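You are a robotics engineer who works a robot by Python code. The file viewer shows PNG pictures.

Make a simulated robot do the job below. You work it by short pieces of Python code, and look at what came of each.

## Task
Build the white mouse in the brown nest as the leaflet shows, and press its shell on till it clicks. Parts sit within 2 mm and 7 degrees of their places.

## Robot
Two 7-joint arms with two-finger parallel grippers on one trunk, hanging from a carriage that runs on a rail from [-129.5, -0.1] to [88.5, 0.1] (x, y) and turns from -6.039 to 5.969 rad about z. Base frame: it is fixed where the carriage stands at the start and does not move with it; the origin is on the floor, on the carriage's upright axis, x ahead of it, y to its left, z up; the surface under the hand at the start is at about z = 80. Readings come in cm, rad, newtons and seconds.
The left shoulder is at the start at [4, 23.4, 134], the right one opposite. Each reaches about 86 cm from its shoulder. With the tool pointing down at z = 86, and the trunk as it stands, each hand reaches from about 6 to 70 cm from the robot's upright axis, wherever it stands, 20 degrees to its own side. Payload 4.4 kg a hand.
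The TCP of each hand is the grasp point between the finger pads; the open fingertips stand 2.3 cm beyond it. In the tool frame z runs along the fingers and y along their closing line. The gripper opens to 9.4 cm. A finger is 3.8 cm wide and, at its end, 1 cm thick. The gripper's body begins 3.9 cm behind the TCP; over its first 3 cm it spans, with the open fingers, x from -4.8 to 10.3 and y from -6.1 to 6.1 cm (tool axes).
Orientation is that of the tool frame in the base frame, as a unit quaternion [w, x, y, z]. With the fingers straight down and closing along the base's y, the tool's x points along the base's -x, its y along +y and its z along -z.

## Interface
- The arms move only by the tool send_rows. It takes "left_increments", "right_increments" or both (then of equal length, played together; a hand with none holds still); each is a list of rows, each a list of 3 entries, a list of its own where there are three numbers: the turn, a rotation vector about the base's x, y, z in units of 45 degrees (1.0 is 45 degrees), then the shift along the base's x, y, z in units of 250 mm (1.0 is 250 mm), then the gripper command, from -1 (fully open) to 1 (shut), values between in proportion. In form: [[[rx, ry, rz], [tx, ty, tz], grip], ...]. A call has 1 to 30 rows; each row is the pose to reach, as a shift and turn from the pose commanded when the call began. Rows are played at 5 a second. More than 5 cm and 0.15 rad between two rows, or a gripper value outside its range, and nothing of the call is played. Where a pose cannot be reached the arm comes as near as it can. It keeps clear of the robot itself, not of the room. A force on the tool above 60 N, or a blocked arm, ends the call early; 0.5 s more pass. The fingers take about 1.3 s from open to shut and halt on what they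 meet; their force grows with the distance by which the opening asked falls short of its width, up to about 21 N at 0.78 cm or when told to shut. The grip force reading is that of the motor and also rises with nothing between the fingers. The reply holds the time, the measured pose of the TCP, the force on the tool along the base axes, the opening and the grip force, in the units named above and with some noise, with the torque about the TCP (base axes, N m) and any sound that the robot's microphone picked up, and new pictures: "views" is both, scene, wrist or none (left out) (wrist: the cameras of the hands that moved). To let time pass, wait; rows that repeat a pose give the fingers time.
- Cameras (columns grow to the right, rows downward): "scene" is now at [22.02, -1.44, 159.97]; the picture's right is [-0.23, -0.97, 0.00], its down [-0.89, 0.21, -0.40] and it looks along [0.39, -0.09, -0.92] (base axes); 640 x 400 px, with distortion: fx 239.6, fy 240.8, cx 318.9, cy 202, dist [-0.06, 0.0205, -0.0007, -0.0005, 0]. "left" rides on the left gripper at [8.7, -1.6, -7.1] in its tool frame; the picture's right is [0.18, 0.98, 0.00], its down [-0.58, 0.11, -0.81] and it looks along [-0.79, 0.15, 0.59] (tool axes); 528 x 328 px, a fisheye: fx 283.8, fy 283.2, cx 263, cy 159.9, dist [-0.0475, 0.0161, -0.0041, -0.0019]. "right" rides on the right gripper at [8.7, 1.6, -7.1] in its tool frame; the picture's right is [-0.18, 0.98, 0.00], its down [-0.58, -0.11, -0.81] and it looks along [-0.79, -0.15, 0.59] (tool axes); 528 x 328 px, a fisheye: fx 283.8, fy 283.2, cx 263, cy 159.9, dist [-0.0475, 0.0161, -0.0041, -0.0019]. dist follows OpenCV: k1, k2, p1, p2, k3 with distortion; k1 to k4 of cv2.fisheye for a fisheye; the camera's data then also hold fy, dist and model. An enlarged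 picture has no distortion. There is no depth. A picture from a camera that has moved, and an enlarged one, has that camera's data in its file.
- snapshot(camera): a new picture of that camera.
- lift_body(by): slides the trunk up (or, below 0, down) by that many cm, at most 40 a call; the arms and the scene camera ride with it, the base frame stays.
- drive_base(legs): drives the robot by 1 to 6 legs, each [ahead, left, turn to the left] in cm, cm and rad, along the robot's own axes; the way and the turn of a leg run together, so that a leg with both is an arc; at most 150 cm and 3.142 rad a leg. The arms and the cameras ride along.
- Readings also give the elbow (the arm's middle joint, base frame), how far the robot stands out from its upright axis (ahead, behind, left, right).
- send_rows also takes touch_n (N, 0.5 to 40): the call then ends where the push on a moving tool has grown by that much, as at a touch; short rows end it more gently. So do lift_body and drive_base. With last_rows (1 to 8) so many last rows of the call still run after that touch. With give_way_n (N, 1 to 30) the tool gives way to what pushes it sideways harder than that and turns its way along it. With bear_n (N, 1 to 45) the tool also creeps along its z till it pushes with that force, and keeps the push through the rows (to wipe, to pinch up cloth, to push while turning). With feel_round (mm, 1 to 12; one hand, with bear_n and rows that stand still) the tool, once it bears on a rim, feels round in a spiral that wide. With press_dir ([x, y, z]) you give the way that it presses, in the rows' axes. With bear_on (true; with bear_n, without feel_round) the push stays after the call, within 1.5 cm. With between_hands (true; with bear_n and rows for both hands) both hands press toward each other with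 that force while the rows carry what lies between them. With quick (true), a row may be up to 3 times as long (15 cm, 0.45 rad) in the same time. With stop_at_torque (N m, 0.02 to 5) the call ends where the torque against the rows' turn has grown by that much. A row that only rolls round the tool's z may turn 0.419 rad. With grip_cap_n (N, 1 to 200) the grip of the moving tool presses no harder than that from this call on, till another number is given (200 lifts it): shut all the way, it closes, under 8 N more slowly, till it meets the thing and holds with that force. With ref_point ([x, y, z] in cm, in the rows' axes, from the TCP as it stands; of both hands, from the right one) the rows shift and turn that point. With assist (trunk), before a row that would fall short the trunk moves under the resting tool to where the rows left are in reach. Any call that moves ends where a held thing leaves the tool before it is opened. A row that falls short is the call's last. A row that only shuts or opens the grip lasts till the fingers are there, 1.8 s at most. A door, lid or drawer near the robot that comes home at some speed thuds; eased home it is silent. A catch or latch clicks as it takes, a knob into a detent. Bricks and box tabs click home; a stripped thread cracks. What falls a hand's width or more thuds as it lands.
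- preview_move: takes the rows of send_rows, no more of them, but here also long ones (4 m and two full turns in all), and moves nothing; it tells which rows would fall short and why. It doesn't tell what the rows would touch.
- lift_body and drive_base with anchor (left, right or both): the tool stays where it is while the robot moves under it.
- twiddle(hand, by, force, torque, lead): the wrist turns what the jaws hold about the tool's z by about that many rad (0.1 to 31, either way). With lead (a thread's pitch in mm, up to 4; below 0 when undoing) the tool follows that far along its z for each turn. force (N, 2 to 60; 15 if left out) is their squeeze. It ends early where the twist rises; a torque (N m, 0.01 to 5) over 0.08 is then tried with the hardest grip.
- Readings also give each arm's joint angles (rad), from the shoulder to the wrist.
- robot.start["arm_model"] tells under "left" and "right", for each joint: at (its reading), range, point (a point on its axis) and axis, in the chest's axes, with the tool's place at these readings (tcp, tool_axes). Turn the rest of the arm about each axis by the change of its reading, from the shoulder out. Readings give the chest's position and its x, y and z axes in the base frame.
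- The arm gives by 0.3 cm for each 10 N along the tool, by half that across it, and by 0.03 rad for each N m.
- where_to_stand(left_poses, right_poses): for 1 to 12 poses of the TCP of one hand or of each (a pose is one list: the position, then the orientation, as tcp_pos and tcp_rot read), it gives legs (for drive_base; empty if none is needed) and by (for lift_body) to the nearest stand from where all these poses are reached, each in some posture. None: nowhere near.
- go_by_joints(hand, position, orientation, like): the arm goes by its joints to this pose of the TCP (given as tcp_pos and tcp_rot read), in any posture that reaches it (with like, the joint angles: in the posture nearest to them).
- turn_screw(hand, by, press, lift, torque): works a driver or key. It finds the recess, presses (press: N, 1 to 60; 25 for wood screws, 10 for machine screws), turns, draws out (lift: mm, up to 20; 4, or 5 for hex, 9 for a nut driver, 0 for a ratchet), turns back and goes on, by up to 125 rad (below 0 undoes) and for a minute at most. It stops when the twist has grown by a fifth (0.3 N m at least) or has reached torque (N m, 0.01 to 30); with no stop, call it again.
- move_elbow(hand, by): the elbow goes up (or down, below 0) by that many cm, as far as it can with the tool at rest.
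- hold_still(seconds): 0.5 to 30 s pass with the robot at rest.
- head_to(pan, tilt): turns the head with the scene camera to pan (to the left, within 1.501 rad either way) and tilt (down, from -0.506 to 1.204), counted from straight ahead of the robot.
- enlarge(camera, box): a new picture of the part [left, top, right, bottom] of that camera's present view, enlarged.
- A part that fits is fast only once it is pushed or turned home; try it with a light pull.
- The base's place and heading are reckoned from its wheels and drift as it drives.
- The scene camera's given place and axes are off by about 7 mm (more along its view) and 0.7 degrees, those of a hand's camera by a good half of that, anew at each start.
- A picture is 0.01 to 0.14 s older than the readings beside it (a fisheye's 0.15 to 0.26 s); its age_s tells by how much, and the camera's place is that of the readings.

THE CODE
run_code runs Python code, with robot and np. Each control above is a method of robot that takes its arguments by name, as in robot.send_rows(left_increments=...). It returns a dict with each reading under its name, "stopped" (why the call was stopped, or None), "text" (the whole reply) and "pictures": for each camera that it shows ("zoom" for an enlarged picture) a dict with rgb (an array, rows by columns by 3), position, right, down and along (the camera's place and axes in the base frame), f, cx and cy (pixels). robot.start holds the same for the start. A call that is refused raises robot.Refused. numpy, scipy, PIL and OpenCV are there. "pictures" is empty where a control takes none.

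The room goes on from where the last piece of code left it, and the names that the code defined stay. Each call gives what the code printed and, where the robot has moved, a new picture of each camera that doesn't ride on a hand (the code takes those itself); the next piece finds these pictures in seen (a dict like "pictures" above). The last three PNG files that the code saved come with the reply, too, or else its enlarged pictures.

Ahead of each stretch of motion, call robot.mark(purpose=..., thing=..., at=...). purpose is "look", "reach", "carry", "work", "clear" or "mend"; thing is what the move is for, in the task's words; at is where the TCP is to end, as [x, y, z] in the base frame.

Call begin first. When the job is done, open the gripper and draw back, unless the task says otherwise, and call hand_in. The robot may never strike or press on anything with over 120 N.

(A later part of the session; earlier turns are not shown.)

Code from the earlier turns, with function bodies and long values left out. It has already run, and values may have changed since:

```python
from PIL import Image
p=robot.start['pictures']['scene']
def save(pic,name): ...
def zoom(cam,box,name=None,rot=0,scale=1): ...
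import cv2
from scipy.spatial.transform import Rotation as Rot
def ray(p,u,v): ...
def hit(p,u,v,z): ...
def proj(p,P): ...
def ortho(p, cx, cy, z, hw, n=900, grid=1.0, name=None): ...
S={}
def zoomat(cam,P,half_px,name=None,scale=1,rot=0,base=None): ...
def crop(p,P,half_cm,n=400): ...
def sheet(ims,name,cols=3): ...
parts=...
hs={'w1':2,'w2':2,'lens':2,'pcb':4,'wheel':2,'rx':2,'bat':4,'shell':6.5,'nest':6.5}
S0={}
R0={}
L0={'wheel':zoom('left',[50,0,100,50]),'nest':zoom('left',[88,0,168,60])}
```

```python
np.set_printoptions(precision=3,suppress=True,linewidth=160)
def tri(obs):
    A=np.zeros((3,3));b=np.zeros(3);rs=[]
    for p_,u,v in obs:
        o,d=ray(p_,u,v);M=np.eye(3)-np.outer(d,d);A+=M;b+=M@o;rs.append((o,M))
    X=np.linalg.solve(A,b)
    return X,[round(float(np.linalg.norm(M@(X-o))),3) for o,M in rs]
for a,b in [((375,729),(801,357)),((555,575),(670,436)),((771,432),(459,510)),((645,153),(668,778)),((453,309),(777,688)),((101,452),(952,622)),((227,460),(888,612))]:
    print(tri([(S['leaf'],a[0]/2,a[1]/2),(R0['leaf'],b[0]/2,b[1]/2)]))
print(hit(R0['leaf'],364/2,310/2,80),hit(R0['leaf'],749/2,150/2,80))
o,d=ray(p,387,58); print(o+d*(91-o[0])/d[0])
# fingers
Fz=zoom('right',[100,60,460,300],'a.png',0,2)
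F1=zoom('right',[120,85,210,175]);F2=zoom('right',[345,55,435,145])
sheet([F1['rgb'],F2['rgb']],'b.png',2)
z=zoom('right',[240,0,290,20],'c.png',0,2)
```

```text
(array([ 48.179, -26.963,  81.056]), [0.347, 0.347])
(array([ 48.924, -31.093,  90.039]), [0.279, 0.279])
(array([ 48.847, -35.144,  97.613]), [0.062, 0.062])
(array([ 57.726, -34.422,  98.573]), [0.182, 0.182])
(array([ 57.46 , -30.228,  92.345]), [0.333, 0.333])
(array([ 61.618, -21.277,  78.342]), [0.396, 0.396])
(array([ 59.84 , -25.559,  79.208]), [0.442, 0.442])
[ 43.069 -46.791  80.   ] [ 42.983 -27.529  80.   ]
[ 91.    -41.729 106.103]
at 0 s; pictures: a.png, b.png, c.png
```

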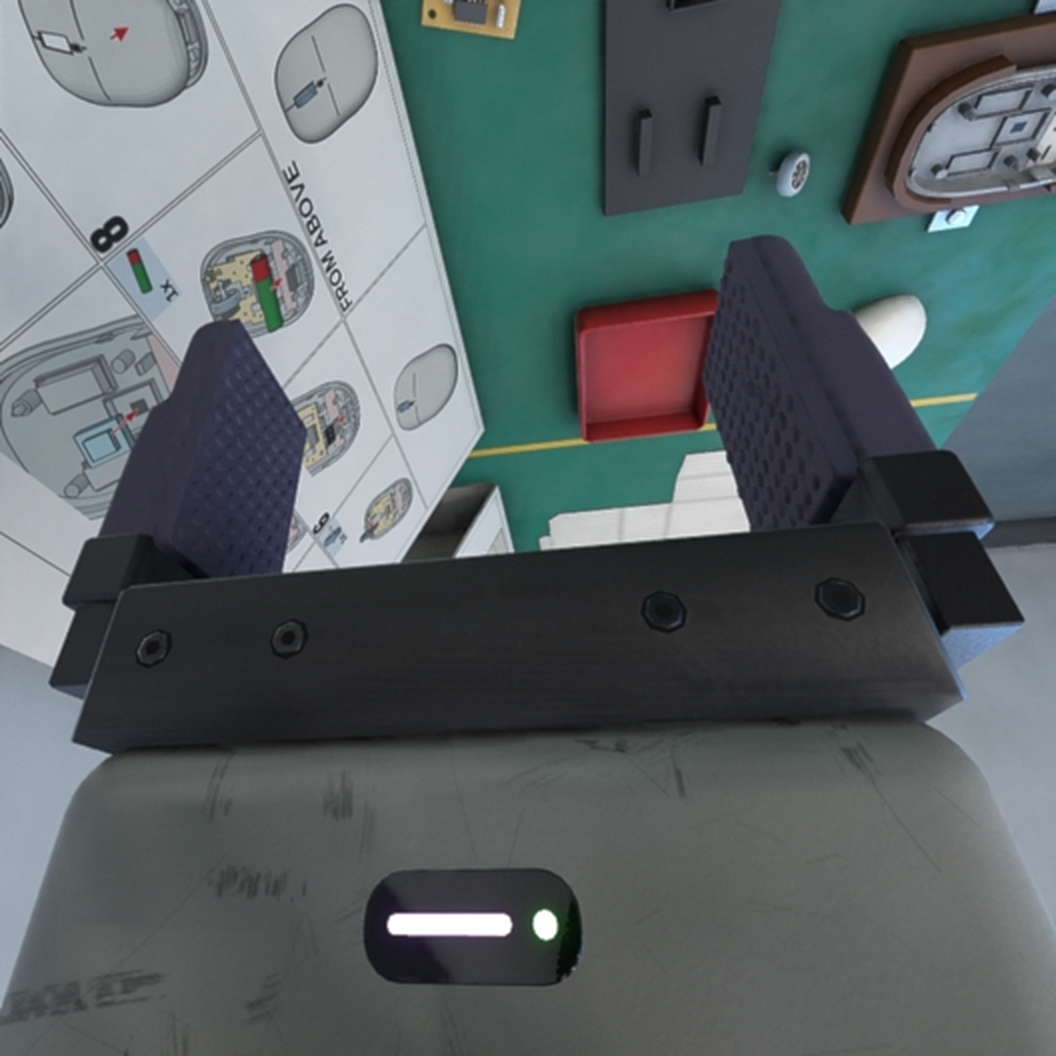

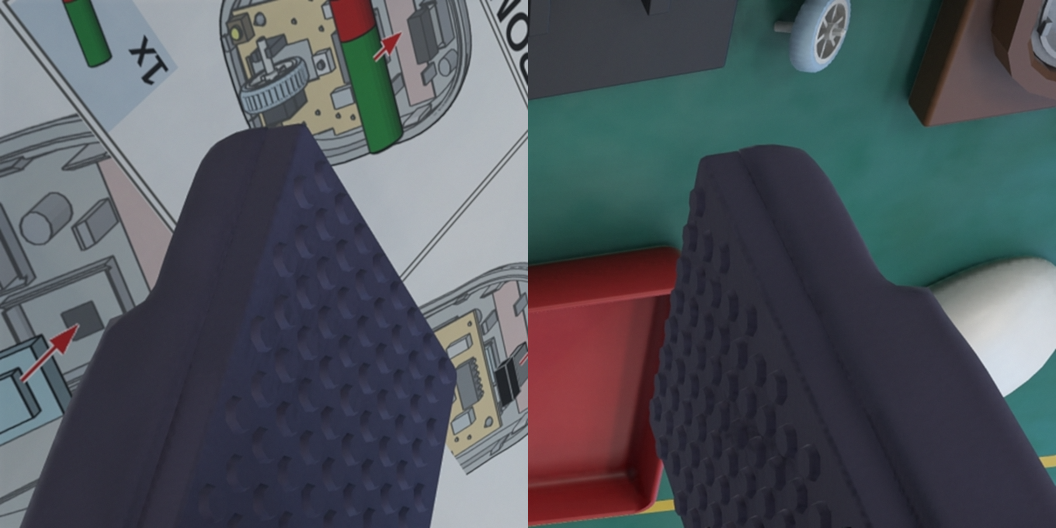

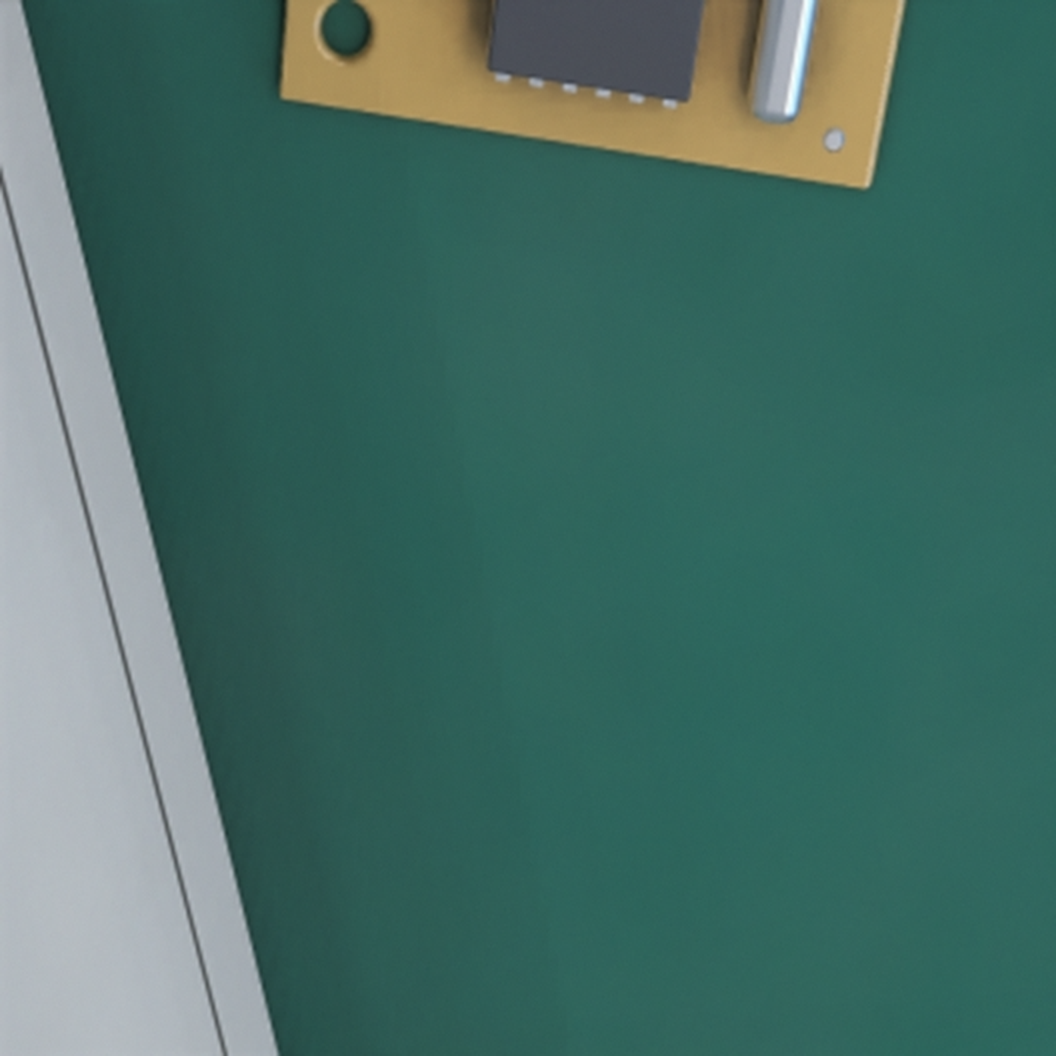

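```python
st=robot.start
def q2R(q): return Rot.from_quat([q[1],q[2],q[3],q[0]]).as_matrix()
def R2q(R):
    q=Rot.from_matrix(R).as_quat(); return [q[3],q[0],q[1],q[2]]
def totool(pic,pos,R):
    o=dict(pic); o['position']=R.T@(np.array(pic['position'])-pos)
    for k in('right','down','along'): o[k]=R.T@np.array(pic[k])
    return o
def hitp(p_,u,v,ax,val):
    o,d=ray(p_,u,v); return o+d*(val-o[ax])/d[ax]
pos=np.array(st['right_tcp_pos']);R=q2R(st['right_tcp_rot'])
print(st['right_tcp_pos'],st['right_tcp_rot'],st['right_joint angles'])
t1=totool(F1,pos,R);t2=totool(F2,pos,R)
print({k:v for k,v in t1.items() if k!='rgb'})
for uv in[(305,123),(455,375),(430,525),(170,527)]: print(hitp(t1,*uv,1,-4.7))
for uv in[(700-528,158),(651-528,405),(680-528,525),(810-528,470)]: print(hitp(t2,*uv,1,4.7))
for uv in[(305,123),(245,130),(205,155),(150,300),(110,325)]: print('L',hitp(t1,*uv,0,1.6))
for uv in[(700,158),(740,150),(805,152),(885,283),(930,293)]: print('R',hitp(t2,uv[0]-528,uv[1],0,1.6))
r=robot.preview_move(right_increments=[[[0,0,0],[-0.4,0.25,-0.4],-1]]); print(r)
sheet([ortho(S['nest'],69.7,4.7,81.5,6,600,1),ortho(L0['nest'],69.7,4.7,81.5,6,600,1),ortho(R0['nest'],69.7,4.7,81.5,6,600,1)],'a.png',2)
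z=zoom('scene',[130,120,210,200],'b.png',0,2)
r=robot.snapshot(camera='right'); print(r.keys())
```

```text
[57.16, -23.43, 106.81] [-0.001, 0.001, 1.0, 0.0] [0.778, 0.438, -0.565, 1.562, 0.771, -2.011, 0.56]
{'position': array([ 8.887,  1.482, -7.162]), 'right': array([-0.182,  0.983,  0.002]), 'down': array([-0.579, -0.106, -0.808]), 'along': array([-0.794, -0.148,  0.589]), 'f': 1362.2, 'cx': 785.7, 'cy': 429.6, 'age_s': 0.152}
[ 1.019 -4.7    2.939]
[-2.861 -4.7    2.87 ]
[-2.922 -4.7    0.813]
[ 1.123 -4.7   -1.699]
[2.322 4.7   1.355]
[-0.685  4.7    1.322]
[-0.961  4.7   -0.066]
[ 1.988  4.7   -1.833]
L [ 1.6   -4.244  2.194]
L [ 1.6   -4.829  2.221]
L [ 1.6   -5.148  1.957]
L [ 1.6   -5.165  0.242]
L [ 1.6   -5.452  0.018]
R [1.6   5.054 2.292]
R [1.6   5.418 2.322]
R [1.6   5.941 2.152]
R [1.6   6.019 0.322]
R [1.6   6.3   0.141]
{'stopped': None, 'text': 'every row is in reach', 'every row is in reach': '', 'pictures': {}}
dict_keys(['stopped', 'text', 'taken', 'pictures'])
at 0 s; pictures: scene, a.png, b.png
```

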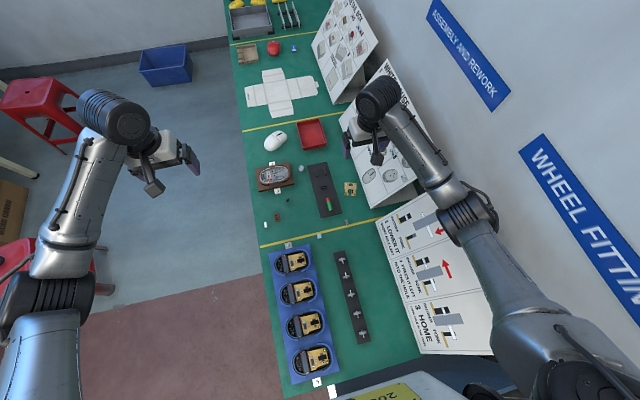

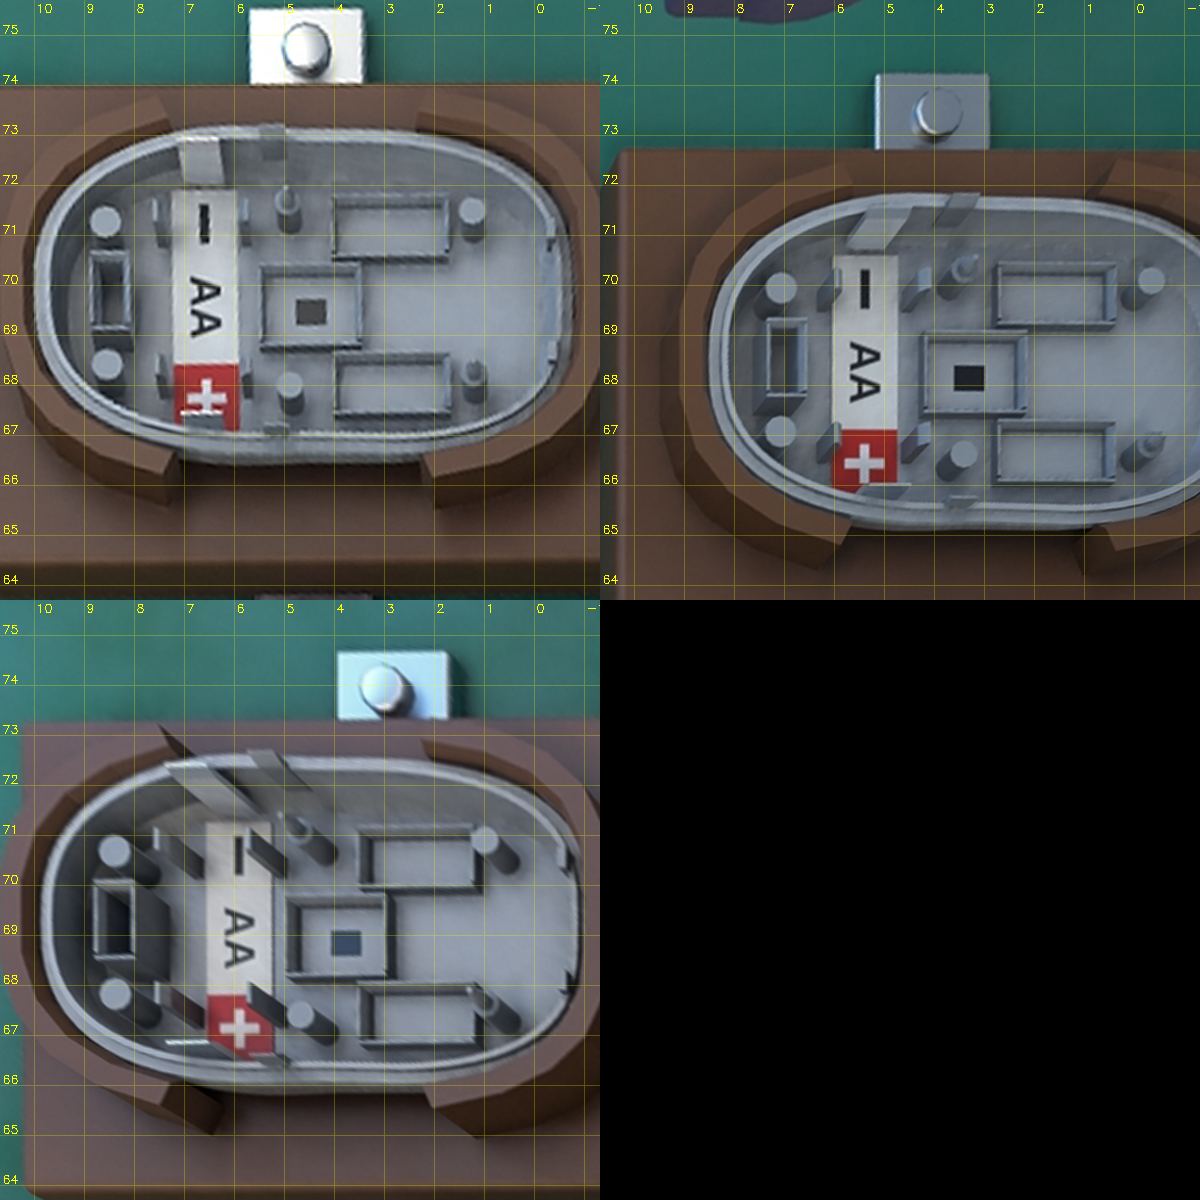

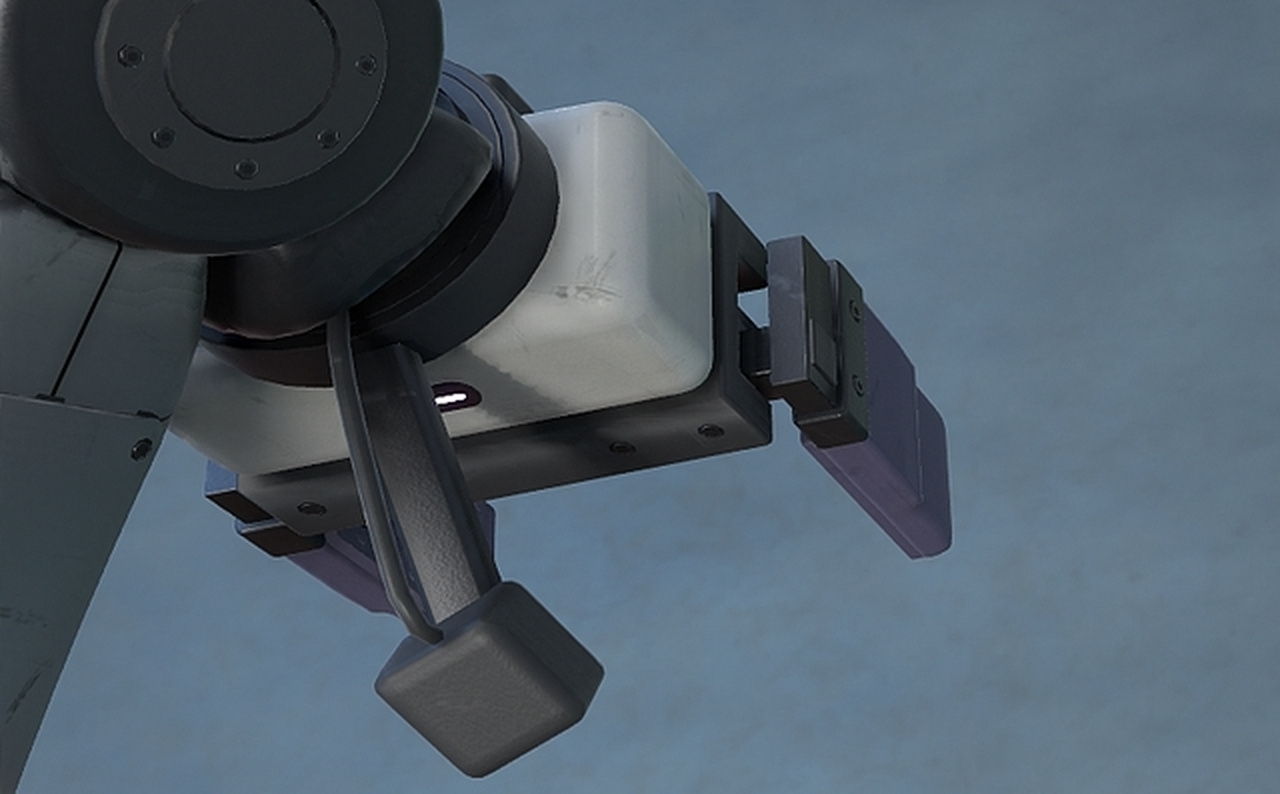

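```python
AM=st['arm_model']
def fk(hand,q):
    m=AM[hand];R=np.eye(3);t=np.zeros(3);pts=[];axs=[]
    for i in range(7):
        a=np.array(m['axis'][i]);a=a/np.linalg.norm(a);c=np.array(m['point'][i])
        pts.append(R@c+t);axs.append(R@a)
        Ri=Rot.from_rotvec(a*(q[i]-m['at'][i])).as_matrix()
        t=R@(c-Ri@c)+t;R=R@Ri
    return R@np.array(m['tcp'])+t,R@np.array(m['tool_axes']).T,np.array(pts),np.array(axs)
def ik(hand,q,P,Rt,n=60):
    q=np.array(q,float);rg=np.array(AM[hand]['range'])
    for _ in range(n):
        p_,R_,pts,axs=fk(hand,q)
        e=np.r_[(P-p_)/100,Rot.from_matrix(Rt@R_.T).as_rotvec()*.3]
        if np.linalg.norm(e)<1e-5:break
        e*=min(1,.03/np.linalg.norm(e))
        J=np.array([np.r_[np.cross(axs[i],p_-pts[i])/100,axs[i]*.3] for i in range(7)]).T
        q=np.clip(q+J.T@np.linalg.solve(J@J.T+1e-4*np.eye(6),e),rg[:,0],rg[:,1])
    return q,np.linalg.norm(e)
D0=np.diag([-1.,1,-1])
def Rz(d): return Rot.from_euler('z',d,degrees=True).as_matrix()
def Ry(d): return Rot.from_euler('y',d,degrees=True).as_matrix()
def Rx(d): return Rot.from_euler('x',d,degrees=True).as_matrix()
def down(yaw,pitch=0): return Rz(yaw)@D0@Ry(pitch)
seq=[([48,-8,98],0),([51,10,82.4],0),([69,2,84],90),([45.5,-17.5,82.4],0),([69,2,84],90),([43,-7,82.4],0),([69,4,84],90),([58,-22.5,82.4],-20),([69,2,84],90),([70,-6.5,83],-90),([69,1,85],0),([58,1,83],110),([69,8,85],0),([53,-13,83],0),([69,6,84],180),([85,1,83],125),([69,4,84],90)]
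for X,H,hd in [(40,149,0),(38,149,15),(34,146,15)]:
    q=np.array(st['right_joint angles']);print(X,H,hd)
    C=np.array([X,0,H]);Rc=Rz(hd)
    for P,yw in seq:
        q,e=ik('right',q,Rc.T@(np.array(P)-C),Rc.T@down(yw),200)
        el=Rc@fk('right',q)[2][3]+C
        print(P,yw,q.round(2),el.round(0),round(e,4))
    for P,yw in [seq[i] for i in (0,1,3,5)]+[([43,-7,95],0),([51,10,95],0)]:
        d=Rc.T@(np.array(P)-C)+[0,0,134]-np.array(st['right_tcp_pos'])
        print(P,robot.preview_move(right_increments=[[[0,0,(yw-hd)/45],list(d/25),-1]])['text'])
```

```text
40 149 0
[48, -8, 98] 0 [-0.28  0.48 -1.13  2.18 -0.06 -1.63  1.18] [ 36. -38. 115.] 0.0
[51, 10, 82.4] 0 [-0.1  -0.06 -1.19  1.23 -0.13 -1.25  1.23] [ 41. -18. 112.] 0.0
[69, 2, 84] 90 [ 0.44  0.14 -1.51  1.25  0.48 -1.18 -0.26] [ 60. -26. 115.] 0.0
[45.5, -17.5, 82.4] 0 [-0.32  0.59 -1.07  1.71 -0.02 -1.05  1.18] [ 35. -42. 118.] 0.0
[69, 2, 84] 90 [ 0.44  0.14 -1.52  1.25  0.49 -1.18 -0.26] [ 60. -26. 115.] 0.0
[43, -7, 82.4] 0 [-0.3   0.37 -1.17  1.62 -0.15 -1.16  1.25] [ 34. -34. 114.] 0.0
[69, 4, 84] 90 [ 0.45  0.09 -1.53  1.2   0.49 -1.18 -0.25] [ 60. -24. 115.] 0.0
[58, -22.5, 82.4] -20 [-0.18  0.61 -0.88  1.65  0.25 -1.07  1.23] [ 40. -43. 117.] 0.0
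[69, 2, 84] 90 [ 0.45  0.14 -1.54  1.25  0.5  -1.17 -0.25] [ 61. -26. 115.] 0.0
[70, -6.5, 83] -90 [-0.07  0.01 -0.53  1.35 -0.03 -1.28  2.11] [ 44. -22. 111.] 0.0
[69, 1, 85] 0 [ 0.18  0.11 -1.08  1.32  0.22 -1.32  1.01] [ 52. -25. 112.] 0.0
[58, 1, 83] 110 [ 0.4   0.2  -1.76  1.42  0.39 -1.18 -0.31] [ 58. -28. 114.] 0.0
[69, 8, 85] 0 [ 0.21 -0.07 -1.1   1.14  0.17 -1.3   1.05] [ 53. -18. 113.] 0.0
[53, -13, 83] 0 [-0.14  0.5  -1.11  1.67  0.09 -1.17  1.13] [ 41. -39. 115.] 0.0
[69, 6, 84] 180 [ 0.72 -0.02 -2.01  1.15  0.81 -0.98 -1.53] [ 68. -20. 120.] 0.0
[85, 1, 83] 125 [ 0.72 -0.1  -1.68  0.56  1.03 -0.89 -1.27] [ 68. -17. 121.] 0.0
[69, 4, 84] 90 [ 0.56  0.09 -1.71  1.2   0.61 -1.11 -0.13] [ 64. -24. 117.] 0.0
[48, -8, 98] every row is in reach
[51, 10, 82.4] every row is in reach
[45.5, -17.5, 82.4] every row is in reach
[43, -7, 82.4] every row is in reach
[43, -7, 95] every row is in reach
[51, 10, 95] every row is in reach
38 149 15
[48, -8, 98] 0 [-0.39  0.51 -1.01  2.21 -0.08 -1.58  1.35] [ 41. -40. 117.] 0.0
[51, 10, 82.4] 0 [-0.11 -0.01 -1.06  1.3  -0.1  -1.26  1.35] [ 45. -19. 112.] 0.0
[69, 2, 84] 90 [ 0.39  0.32 -1.41  1.37  0.48 -1.17 -0.11] [ 64. -26. 116.] 0.0
[45.5, -17.5, 82.4] 0 [-0.44  0.59 -0.96  1.72 -0.08 -1.    1.38] [ 41. -43. 119.] 0.0
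[69, 2, 84] 90 [ 0.4   0.32 -1.42  1.37  0.49 -1.16 -0.11] [ 64. -26. 116.] 0.0
[43, -7, 82.4] 0 [-0.38  0.36 -1.05  1.63 -0.18 -1.14  1.42] [ 39. -35. 115.] 0.0
[69, 4, 84] 90 [ 0.42  0.27 -1.42  1.33  0.49 -1.17 -0.1 ] [ 65. -25. 115.] 0.0
[58, -22.5, 82.4] -20 [-0.34  0.67 -0.77  1.68  0.23 -0.98  1.44] [ 46. -45. 119.] 0.0
[69, 2, 84] 90 [ 0.41  0.33 -1.43  1.37  0.5  -1.16 -0.1 ] [ 65. -26. 116.] 0.0
[70, -6.5, 83] -90 [-0.15  0.1  -0.39  1.46  0.04 -1.28  2.23] [ 46. -25. 112.] 0.0
[69, 1, 85] 0 [ 0.12  0.25 -0.96  1.44  0.26 -1.31  1.15] [ 56. -27. 113.] 0.0
[58, 1, 83] 110 [ 0.36  0.33 -1.65  1.5   0.36 -1.16 -0.15] [ 62. -27. 115.] 0.0
[69, 8, 85] 0 [ 0.18  0.09 -0.97  1.28  0.21 -1.31  1.17] [ 56. -20. 112.] 0.0
[53, -13, 83] 0 [-0.26  0.54 -0.99  1.71  0.07 -1.12  1.32] [ 46. -40. 116.] 0.0
[69, 6, 84] 180 [ 0.73  0.19 -1.93  1.28  0.76 -0.97 -1.36] [ 72. -20. 120.] 0.0
[85, 1, 83] 125 [ 0.72  0.22 -1.63  0.88  0.98 -0.9  -1.03] [ 73. -20. 121.] 0.0
[69, 4, 84] 90 [ 0.51  0.28 -1.58  1.33  0.57 -1.12 -0.  ] [ 67. -24. 117.] 0.0
[48, -8, 98] every row is in reach
[51, 10, 82.4] every row is in reach
[45.5, -17.5, 82.4] every row is in reach
[43, -7, 82.4] every row is in reach
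[43, -7, 95] every row is in reach
[51, 10, 95] every row is in reach
34 146 15
[48, -8, 98] 0 [-0.31  0.52 -0.96  2.29  0.02 -1.69  1.32] [ 40. -40. 113.] 0.0
[51, 10, 82.4] 0 [-0.06  0.03 -1.04  1.41 -0.04 -1.36  1.31] [ 43. -20. 108.] 0.0
[69, 2, 84] 90 [ 0.45  0.35 -1.36  1.42  0.55 -1.23 -0.17] [ 62. -27. 114.] 0.0
[45.5, -17.5, 82.4] 0 [-0.4   0.65 -0.94  1.84  0.01 -1.09  1.33] [ 39. -44. 116.] 0.0
[69, 2, 84] 90 [ 0.46  0.35 -1.37  1.42  0.55 -1.22 -0.16] [ 63. -27. 114.] 0.0
[43, -7, 82.4] 0 [-0.33  0.41 -1.03  1.76 -0.09 -1.24  1.37] [ 37. -36. 112.] 0.0
[69, 4, 84] 90 [ 0.47  0.3  -1.38  1.37  0.56 -1.23 -0.16] [ 63. -25. 114.] 0.0
[58, -22.5, 82.4] -20 [-0.29  0.72 -0.74  1.76  0.32 -1.06  1.41] [ 44. -46. 117.] 0.0
[69, 2, 84] 90 [ 0.47  0.35 -1.39  1.42  0.56 -1.22 -0.15] [ 63. -27. 114.] 0.0
[70, -6.5, 83] -90 [-0.08  0.13 -0.39  1.5   0.09 -1.37  2.22] [ 45. -25. 109.] 0.0
[69, 1, 85] 0 [ 0.19  0.28 -0.93  1.48  0.32 -1.38  1.12] [ 55. -27. 110.] 0.0
[58, 1, 83] 110 [ 0.42  0.38 -1.61  1.58  0.43 -1.22 -0.21] [ 61. -28. 113.] 0.0
[69, 8, 85] 0 [ 0.25  0.11 -0.95  1.32  0.27 -1.39  1.14] [ 55. -20. 110.] 0.0
[53, -13, 83] 0 [-0.21  0.59 -0.96  1.81  0.15 -1.2   1.28] [ 44. -41. 114.] 0.0
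[69, 6, 84] 180 [ 0.77  0.24 -1.85  1.33  0.81 -1.03 -1.45] [ 70. -21. 119.] 0.0
[85, 1, 83] 125 [ 0.77  0.23 -1.56  0.86  1.01 -0.96 -1.11] [ 70. -20. 119.] 0.0
[69, 4, 84] 90 [ 0.57  0.31 -1.53  1.37  0.64 -1.17 -0.07] [ 65. -25. 115.] 0.0
[48, -8, 98] every row is in reach
[51, 10, 82.4] every row is in reach
[45.5, -17.5, 82.4] every row is in reach
[43, -7, 82.4] every row is in reach
[43, -7, 95] every row is in reach
[51, 10, 95] every row is in reach
at 0 s; pictures: scene
```

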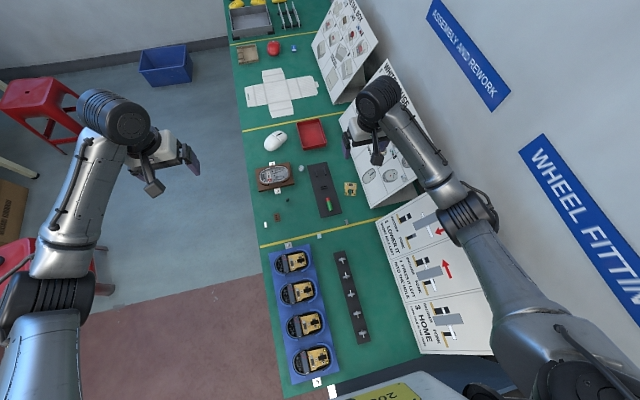

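```python
from scipy.spatial.transform import Slerp
last=dict(st)
CMD={'left':[np.array([56.55,24.14,114.5]),D0.copy(),9.4],'right':[np.array([57.12,-23.47,106.8]),D0.copy(),9.4]}
def meas(h,r=None):
    r=r or last; return np.array(r[h+'_tcp_pos'],float),q2R(r[h+'_tcp_rot'])
def upd(r,show=('right',)):
    global last
    if 'time' in r and 'right_tcp_pos' in r or 'left_tcp_pos' in r: last={**last,**r}
    if r.get('stopped'): print('STOPPED',r['stopped'])
    known=set(st.keys())
    ex={k:v for k,v in r.items() if k not in known}
    if ex: print('EXTRA',ex)
    for h in show:
        P,R=meas(h)
        print(h,'t',last['time'],'pos',P,'err',(P-CMD[h][0]).round(2),'roterr',np.degrees(Rot.from_matrix(R@CMD[h][1].T).as_rotvec()).round(2),'F',last[h+'_ft_force'],'T',last[h+'_wrist_torque'],'gap',last[h+'_finger_gap'],'gf',last[h+'_gripper_force'],'elb',last[h+'_elbow'],'q',last[h+'_joint angles'],'chest',last['chest position'])
    return r
def g2c(gap): return float(np.clip(1-gap/4.7,-1,1))
def mkpath(h,wps,v=3.0,w=0.13,blend=2,nmin=2):
    # wps: (pos,R,gap) ; returns absolute samples, smooth through the corners
    K=[tuple(CMD[h])]
    for P,R,g in wps: K.append((K[-1][0] if P is None else np.array(P,float),K[-1][1] if R is None else R,K[-1][2] if g is None else g))
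    T=[0]
    for a,b in zip(K,K[1:]): T.append(T[-1]+max(np.linalg.norm(b[0]-a[0])/v,np.linalg.norm(Rot.from_matrix(b[1]@a[1].T).as_rotvec())/w,1 if len(K)>2 else .01))
    T=np.array(T);n=max(nmin,int(np.ceil(T[-1]+blend)))
    sl=Slerp(T,Rot.from_matrix([k[1] for k in K]));Ps=np.array([k[0] for k in K]);G=[k[2] for k in K]
    out=[]
    for i in range(1,n+1):
        t=i/n*(T[-1]+blend);ts=np.clip(t-np.linspace(0,blend,15),0,T[-1])
        P=np.array([np.interp(ts,T,Ps[:,j]).mean() for j in range(3)])
        seg=min(len(K)-1,max(1,int(np.searchsorted(T,ts.mean()))))
        out.append((P,sl(ts).mean().as_matrix(),G[seg]))
    out[-1]=K[-1]
    return out
def torows(h,s):
    P0,R0_,_=CMD[h]
    return [[[float(x) for x in Rot.from_matrix(R@R0_.T).as_rotvec()/(np.pi/4)],[float(x) for x in (P-P0)/25],g2c(g)] for P,R,g in s]
def play(paths,check=True,**kw):
    n=max(len(s) for s in paths.values())
    paths={h:s+[s[-1]]*(n-len(s)) for h,s in paths.items()}
    for i in range(0,n,30):
        a={h+'_increments':torows(h,s[i:i+30]) for h,s in paths.items()}
        if check:
            t=robot.preview_move(**a)['text']
            if 'every row is in reach' not in t: print('PREVIEW',t); raise RuntimeError('preview')
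        r=robot.send_rows(**a,**kw)
        for h,s in paths.items():
            if r['stopped']:
                P,R=meas(h,r); CMD[h]=[P,R if np.linalg.norm(Rot.from_matrix(R@CMD[h][1].T).as_rotvec())>.02 else CMD[h][1],s[i:i+30][-1][2]]
            else: CMD[h]=list(s[i:i+30][-1])
        upd(r,tuple(paths))
        if r['stopped']: break
    return r
def go(h,wps,v=3.0,w=0.13,blend=2,nmin=2,**kw): return play({h:mkpath(h,wps,v,w,blend,nmin)},**kw)
robot.mark(purpose='reach',thing='parts of the white mouse',at=[46,-6,102])
r=upd(robot.lift_body(by=15,anchor='both'),('left','right'))
r=go('right',[([46,-6,102],down(0),None)])
sc=robot.snapshot(camera='scene')['pictures']['scene']
print(proj(sc,[[48,-27,80],[91,-27,80],[48,-42,108],[91,-42,108]]))
uv=proj(sc,[[48,-27,80],[91,-27,80],[48,-42,108],[91,-42,108]])
LF=zoom('scene',[uv[:,0].min(),uv[:,1].min(),uv[:,0].max(),uv[:,1].max()],'a.png',90,2)
```

```text
left t 2.7 pos [ 56.61  24.16 114.37] err [ 0.06  0.02 -0.13] roterr [0.11 0.   0.11] F [0.9, -0.1, 0.0] T [0.01, -0.01, 0.0] gap 9.39 gf 0.0 elb [29.07, 41.82, 127.8] q [0.801, 0.567, -0.848, 1.494, 0.918, -1.721, 0.641] chest [-0.03, -0.05, 148.97]
right t 2.7 pos [ 57.17 -23.43 106.77] err [ 0.05  0.04 -0.03] roterr [ 0.    0.11 -0.11] F [0.1, -0.3, 0.2] T [0.0, -0.01, 0.0] gap 9.4 gf 0.2 elb [26.88, -36.11, 122.24] q [0.637, 0.396, -0.641, 1.321, 0.653, -1.672, 0.456] chest [-0.03, -0.05, 148.97]
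EXTRA {"right joints allow a turn about the tool's z of": [2.094, -4.363]}
right t 5.1 pos [ 45.98  -6.12 102.01] err [-0.02 -0.12  0.01] roterr [-0.11  0.   -0.11] F [0.2, -0.3, 1.0] T [0.03, 0.0, 0.0] gap 9.4 gf 0.0 elb [21.91, -28.28, 116.39] q [0.443, 0.183, -0.799, 1.531, 0.44, -1.716, 0.782] chest [-0.03, -0.05, 148.94]
[[364.121 223.833]
 [337.157 141.4  ]
 [424.128 185.381]
 [379.189  89.282]]
at 5 s; pictures: scene, a.png
```

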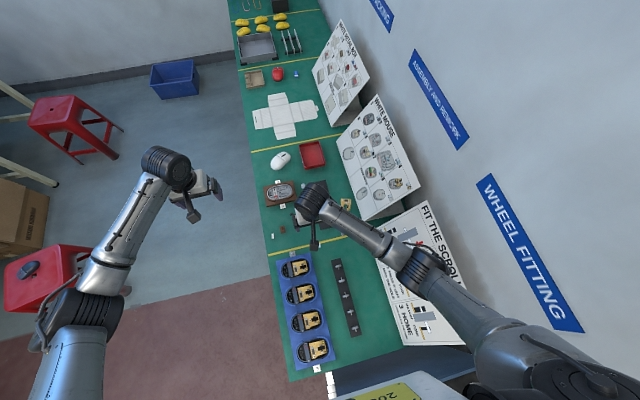

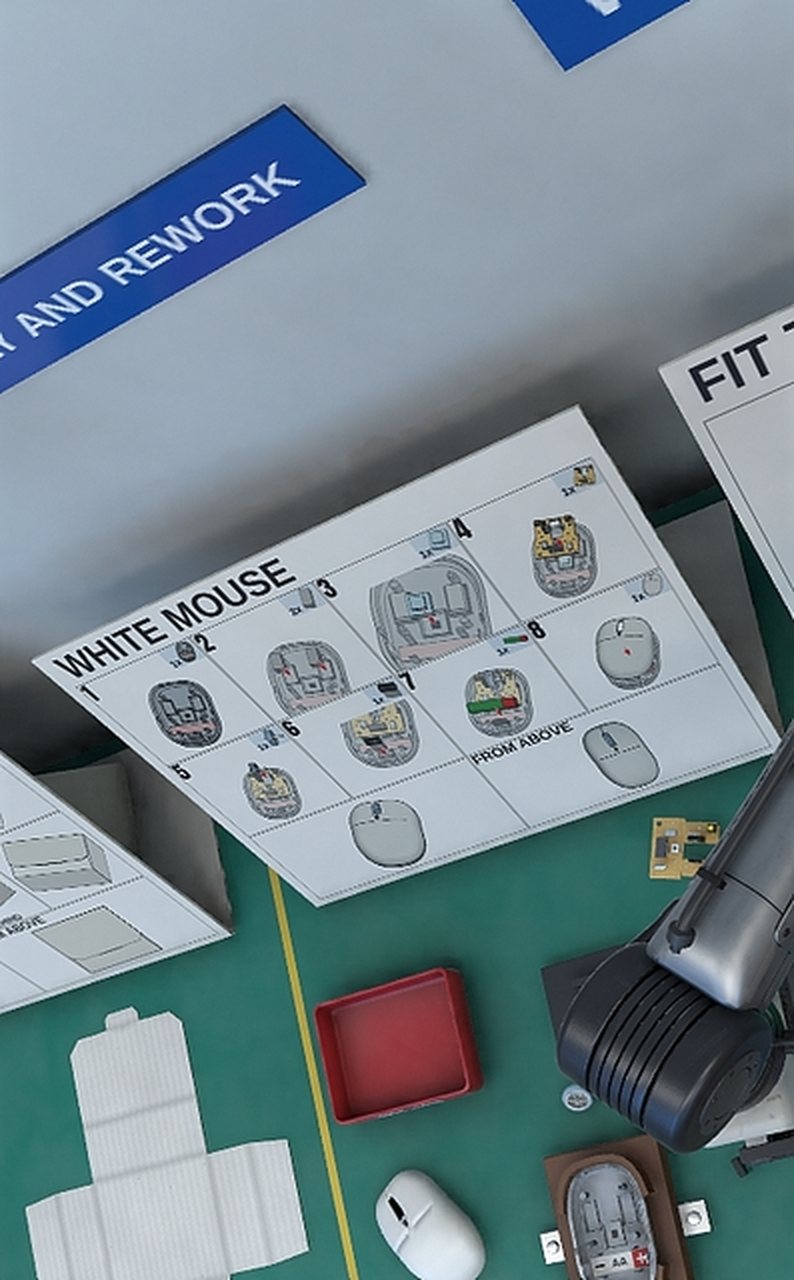

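```python
DB={}
def look(cam,key,P,half_cm,name=None,scale=1):
    base=robot.snapshot(camera=cam)['pictures'][cam]
    P=np.array(P,float);u,v=proj(base,P)[0];H,W=base['rgb'].shape[:2]
    h=max(4,half_cm/np.linalg.norm(P-base['position'])*base['f'])
    box=[max(0,u-h),max(0,v-h),min(W,u+h),min(H,v+h)]
    if box[2]-box[0]<4 or box[3]-box[1]<4: print('out of view',key,u,v); return None
    z=zoom(cam,np.round(box),name,0,scale); z['cam']=cam; z['t']=last['time']
    if cam!='scene':
        z['meas']=meas(cam); z['cmd']=(CMD[cam][0].copy(),CMD[cam][1].copy()); z['q']=last[cam+'_joint angles']; z['gap']=last[cam+'_finger_gap']; z['chest']=last['chest position']
    DB[key]=z; return z
NEST=np.array([68.7,3.9,81])
look('right','r1_nest',NEST,6.5,'a.png',2)
save(robot.snapshot(camera='right')['pictures']['right'],'b.png')
print(tri([(p,492,111),(sc,457,150)]),tri([(p,387,58),(sc,377,94)]))
robot.mark(purpose='reach',thing='brown nest and its parts',at=[46,-6,102])
r=upd(robot.drive_base(legs=[[42,0,0]],anchor='both'),('left','right'))
print(r['text'])
```

```text
(array([ 51.444, -48.526, 120.076]), [0.093, 0.093]) (array([ 89.314, -40.683, 107.441]), [0.052, 0.052])
EXTRA {'cut short': 'leg 1'}
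left t 11.3 pos [ 56.65  24.08 114.41] err [ 0.1  -0.06 -0.09] roterr [0.11 0.   0.11] F [0.3, -0.8, 0.3] T [0.02, 0.01, 0.0] gap 9.39 gf 0.1 elb [40.92, 52.55, 126.7] q [0.274, 0.951, -0.812, 2.438, 0.845, -1.752, 1.138] chest [28.54, -0.05, 149.06]
right t 11.3 pos [ 46.12  -6.01 102.11] err [ 0.12 -0.01  0.11] roterr [ 0.    0.11 -0.11] F [1.0, 0.4, -0.2] T [0.03, 0.02, 0.0] gap 9.4 gf 0.0 elb [31.85, -34.93, 113.2] q [-0.07, 0.38, -1.045, 2.189, 0.129, -1.82, 1.114] chest [28.54, -0.05, 149.06]
time: 11.3
left_tcp_pos: [56.65, 24.08, 114.41]
left_tcp_rot: [0.0, -0.001, 1.0, 0.001]
left_ft_force: [0.3, -0.8, 0.3]
left_wrist_torque: [0.02, 0.01, 0.0]
left_finger_gap: 9.39
left_gripper_force: 0.1
left_joint angles: [0.274, 0.951, -0.812, 2.438, 0.845, -1.752, 1.138]
left_elbow: [40.92, 52.55, 126.7]
right_tcp_pos: [46.12, -6.01, 102.11]
right_tcp_rot: [-0.001, 0.001, 1.0, 0.0]
right_ft_force: [1.0, 0.4, -0.2]
right_wrist_torque: [0.03, 0.02, 0.0]
right_finger_gap: 9.4
right_gripper_force: 0.0
right_joint angles: [-0.07, 0.38, -1.045, 2.189, 0.129, -1.82, 1.114]
right_elbow: [31.85, -34.93, 113.2]
trunk travel left (down, up): [-62.7, 14.3]
robot x, y, heading: [28.45, -0.07, -0.002]
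stands out: [33.3, 9.4, 60.4, 42.2]
chest position: [28.54, -0.05, 149.06]
chest axes: [[1.0, -0.0008, 0.0002], [0.0008, 1.0, 0.0001], [-0.0002, -0.0001, 1.0]]
head pan, tilt: [-0.234, 1.162]
cut short: leg 1
at 11 s; pictures: scene, a.png, b.png
```

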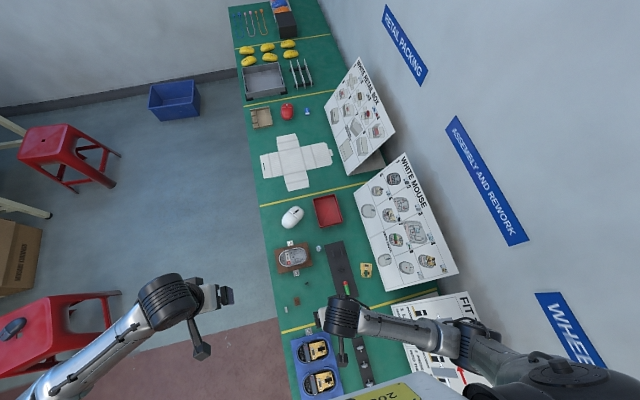

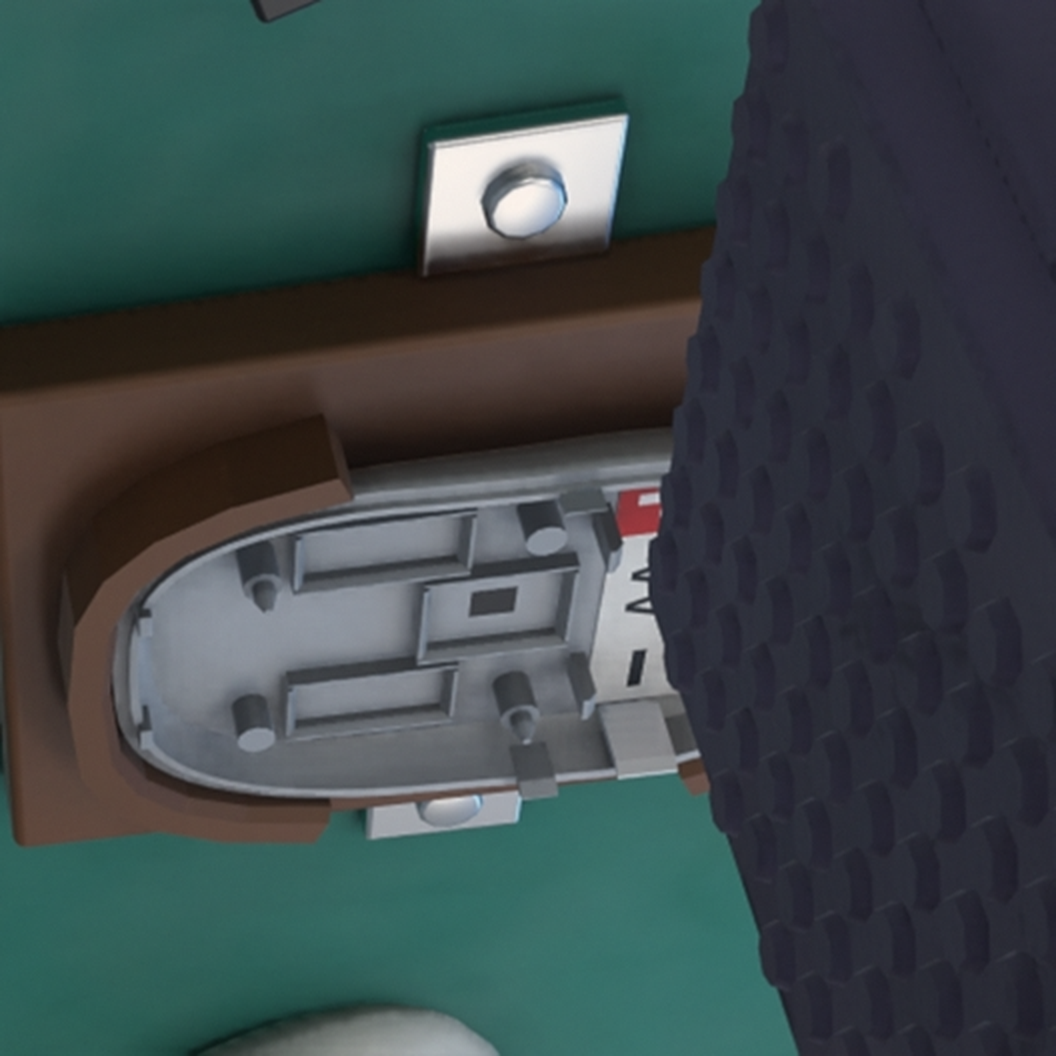

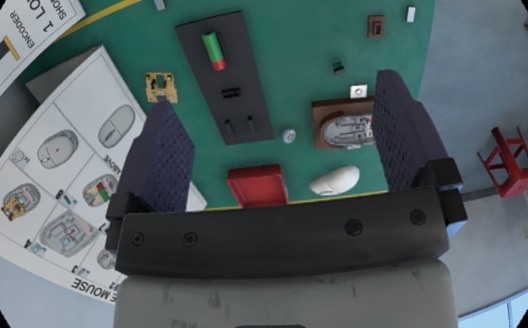

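```python
sc2=robot.snapshot(camera='scene')['pictures']['scene']
c00=hit(sc2,352,196,80); c10=hit(sc2,386,292,80); print(c00,c10)
top=tri([(p,387,58),(sc,377,94),(sc2,404,153)]);print(top)
O=np.array([90,-40.8,107.5]);U=np.array([-42.,0,0]);V=np.array([0,14,-27.5])
def panel(u0,v0,u1,v1,n=620):
    C=O+U*(u0+u1)/2+V*(v0+v1)/2
    z=look('scene','tmp',C,7.5)
    m=int(n*(v1-v0)*np.linalg.norm(V)/((u1-u0)*42))
    jj,ii=np.meshgrid(np.linspace(u0,u1,n),np.linspace(v0,v1,m))
    P=O+jj[...,None]*U+ii[...,None]*V
    uv=proj(z,P.reshape(-1,3)).reshape(m,n,2).astype(np.float32)
    return cv2.remap(np.ascontiguousarray(z['rgb']),uv[...,0],uv[...,1],cv2.INTER_CUBIC)
PN=[panel(c*.24,.1+r_*.32,c*.24+.28,.1+r_*.32+.37) for r_ in range(2) for c in range(4)]
sheet(PN[:4],'a.png',2);sheet(PN[4:],'b.png',2)
for k,P in parts.items(): look('scene','s2_'+k,P,max(hs[k],5))
sheet([crop(DB['s2_'+k],parts[k],hs[k]) for k in parts],'c.png')
```

```text
[ 89.855 -25.731  80.   ] [ 48.875 -27.02   80.   ]
(array([ 90.158, -41.132, 106.699]), [0.121, 0.067, 0.078])
at 11 s; pictures: a.png, b.png, c.png
```

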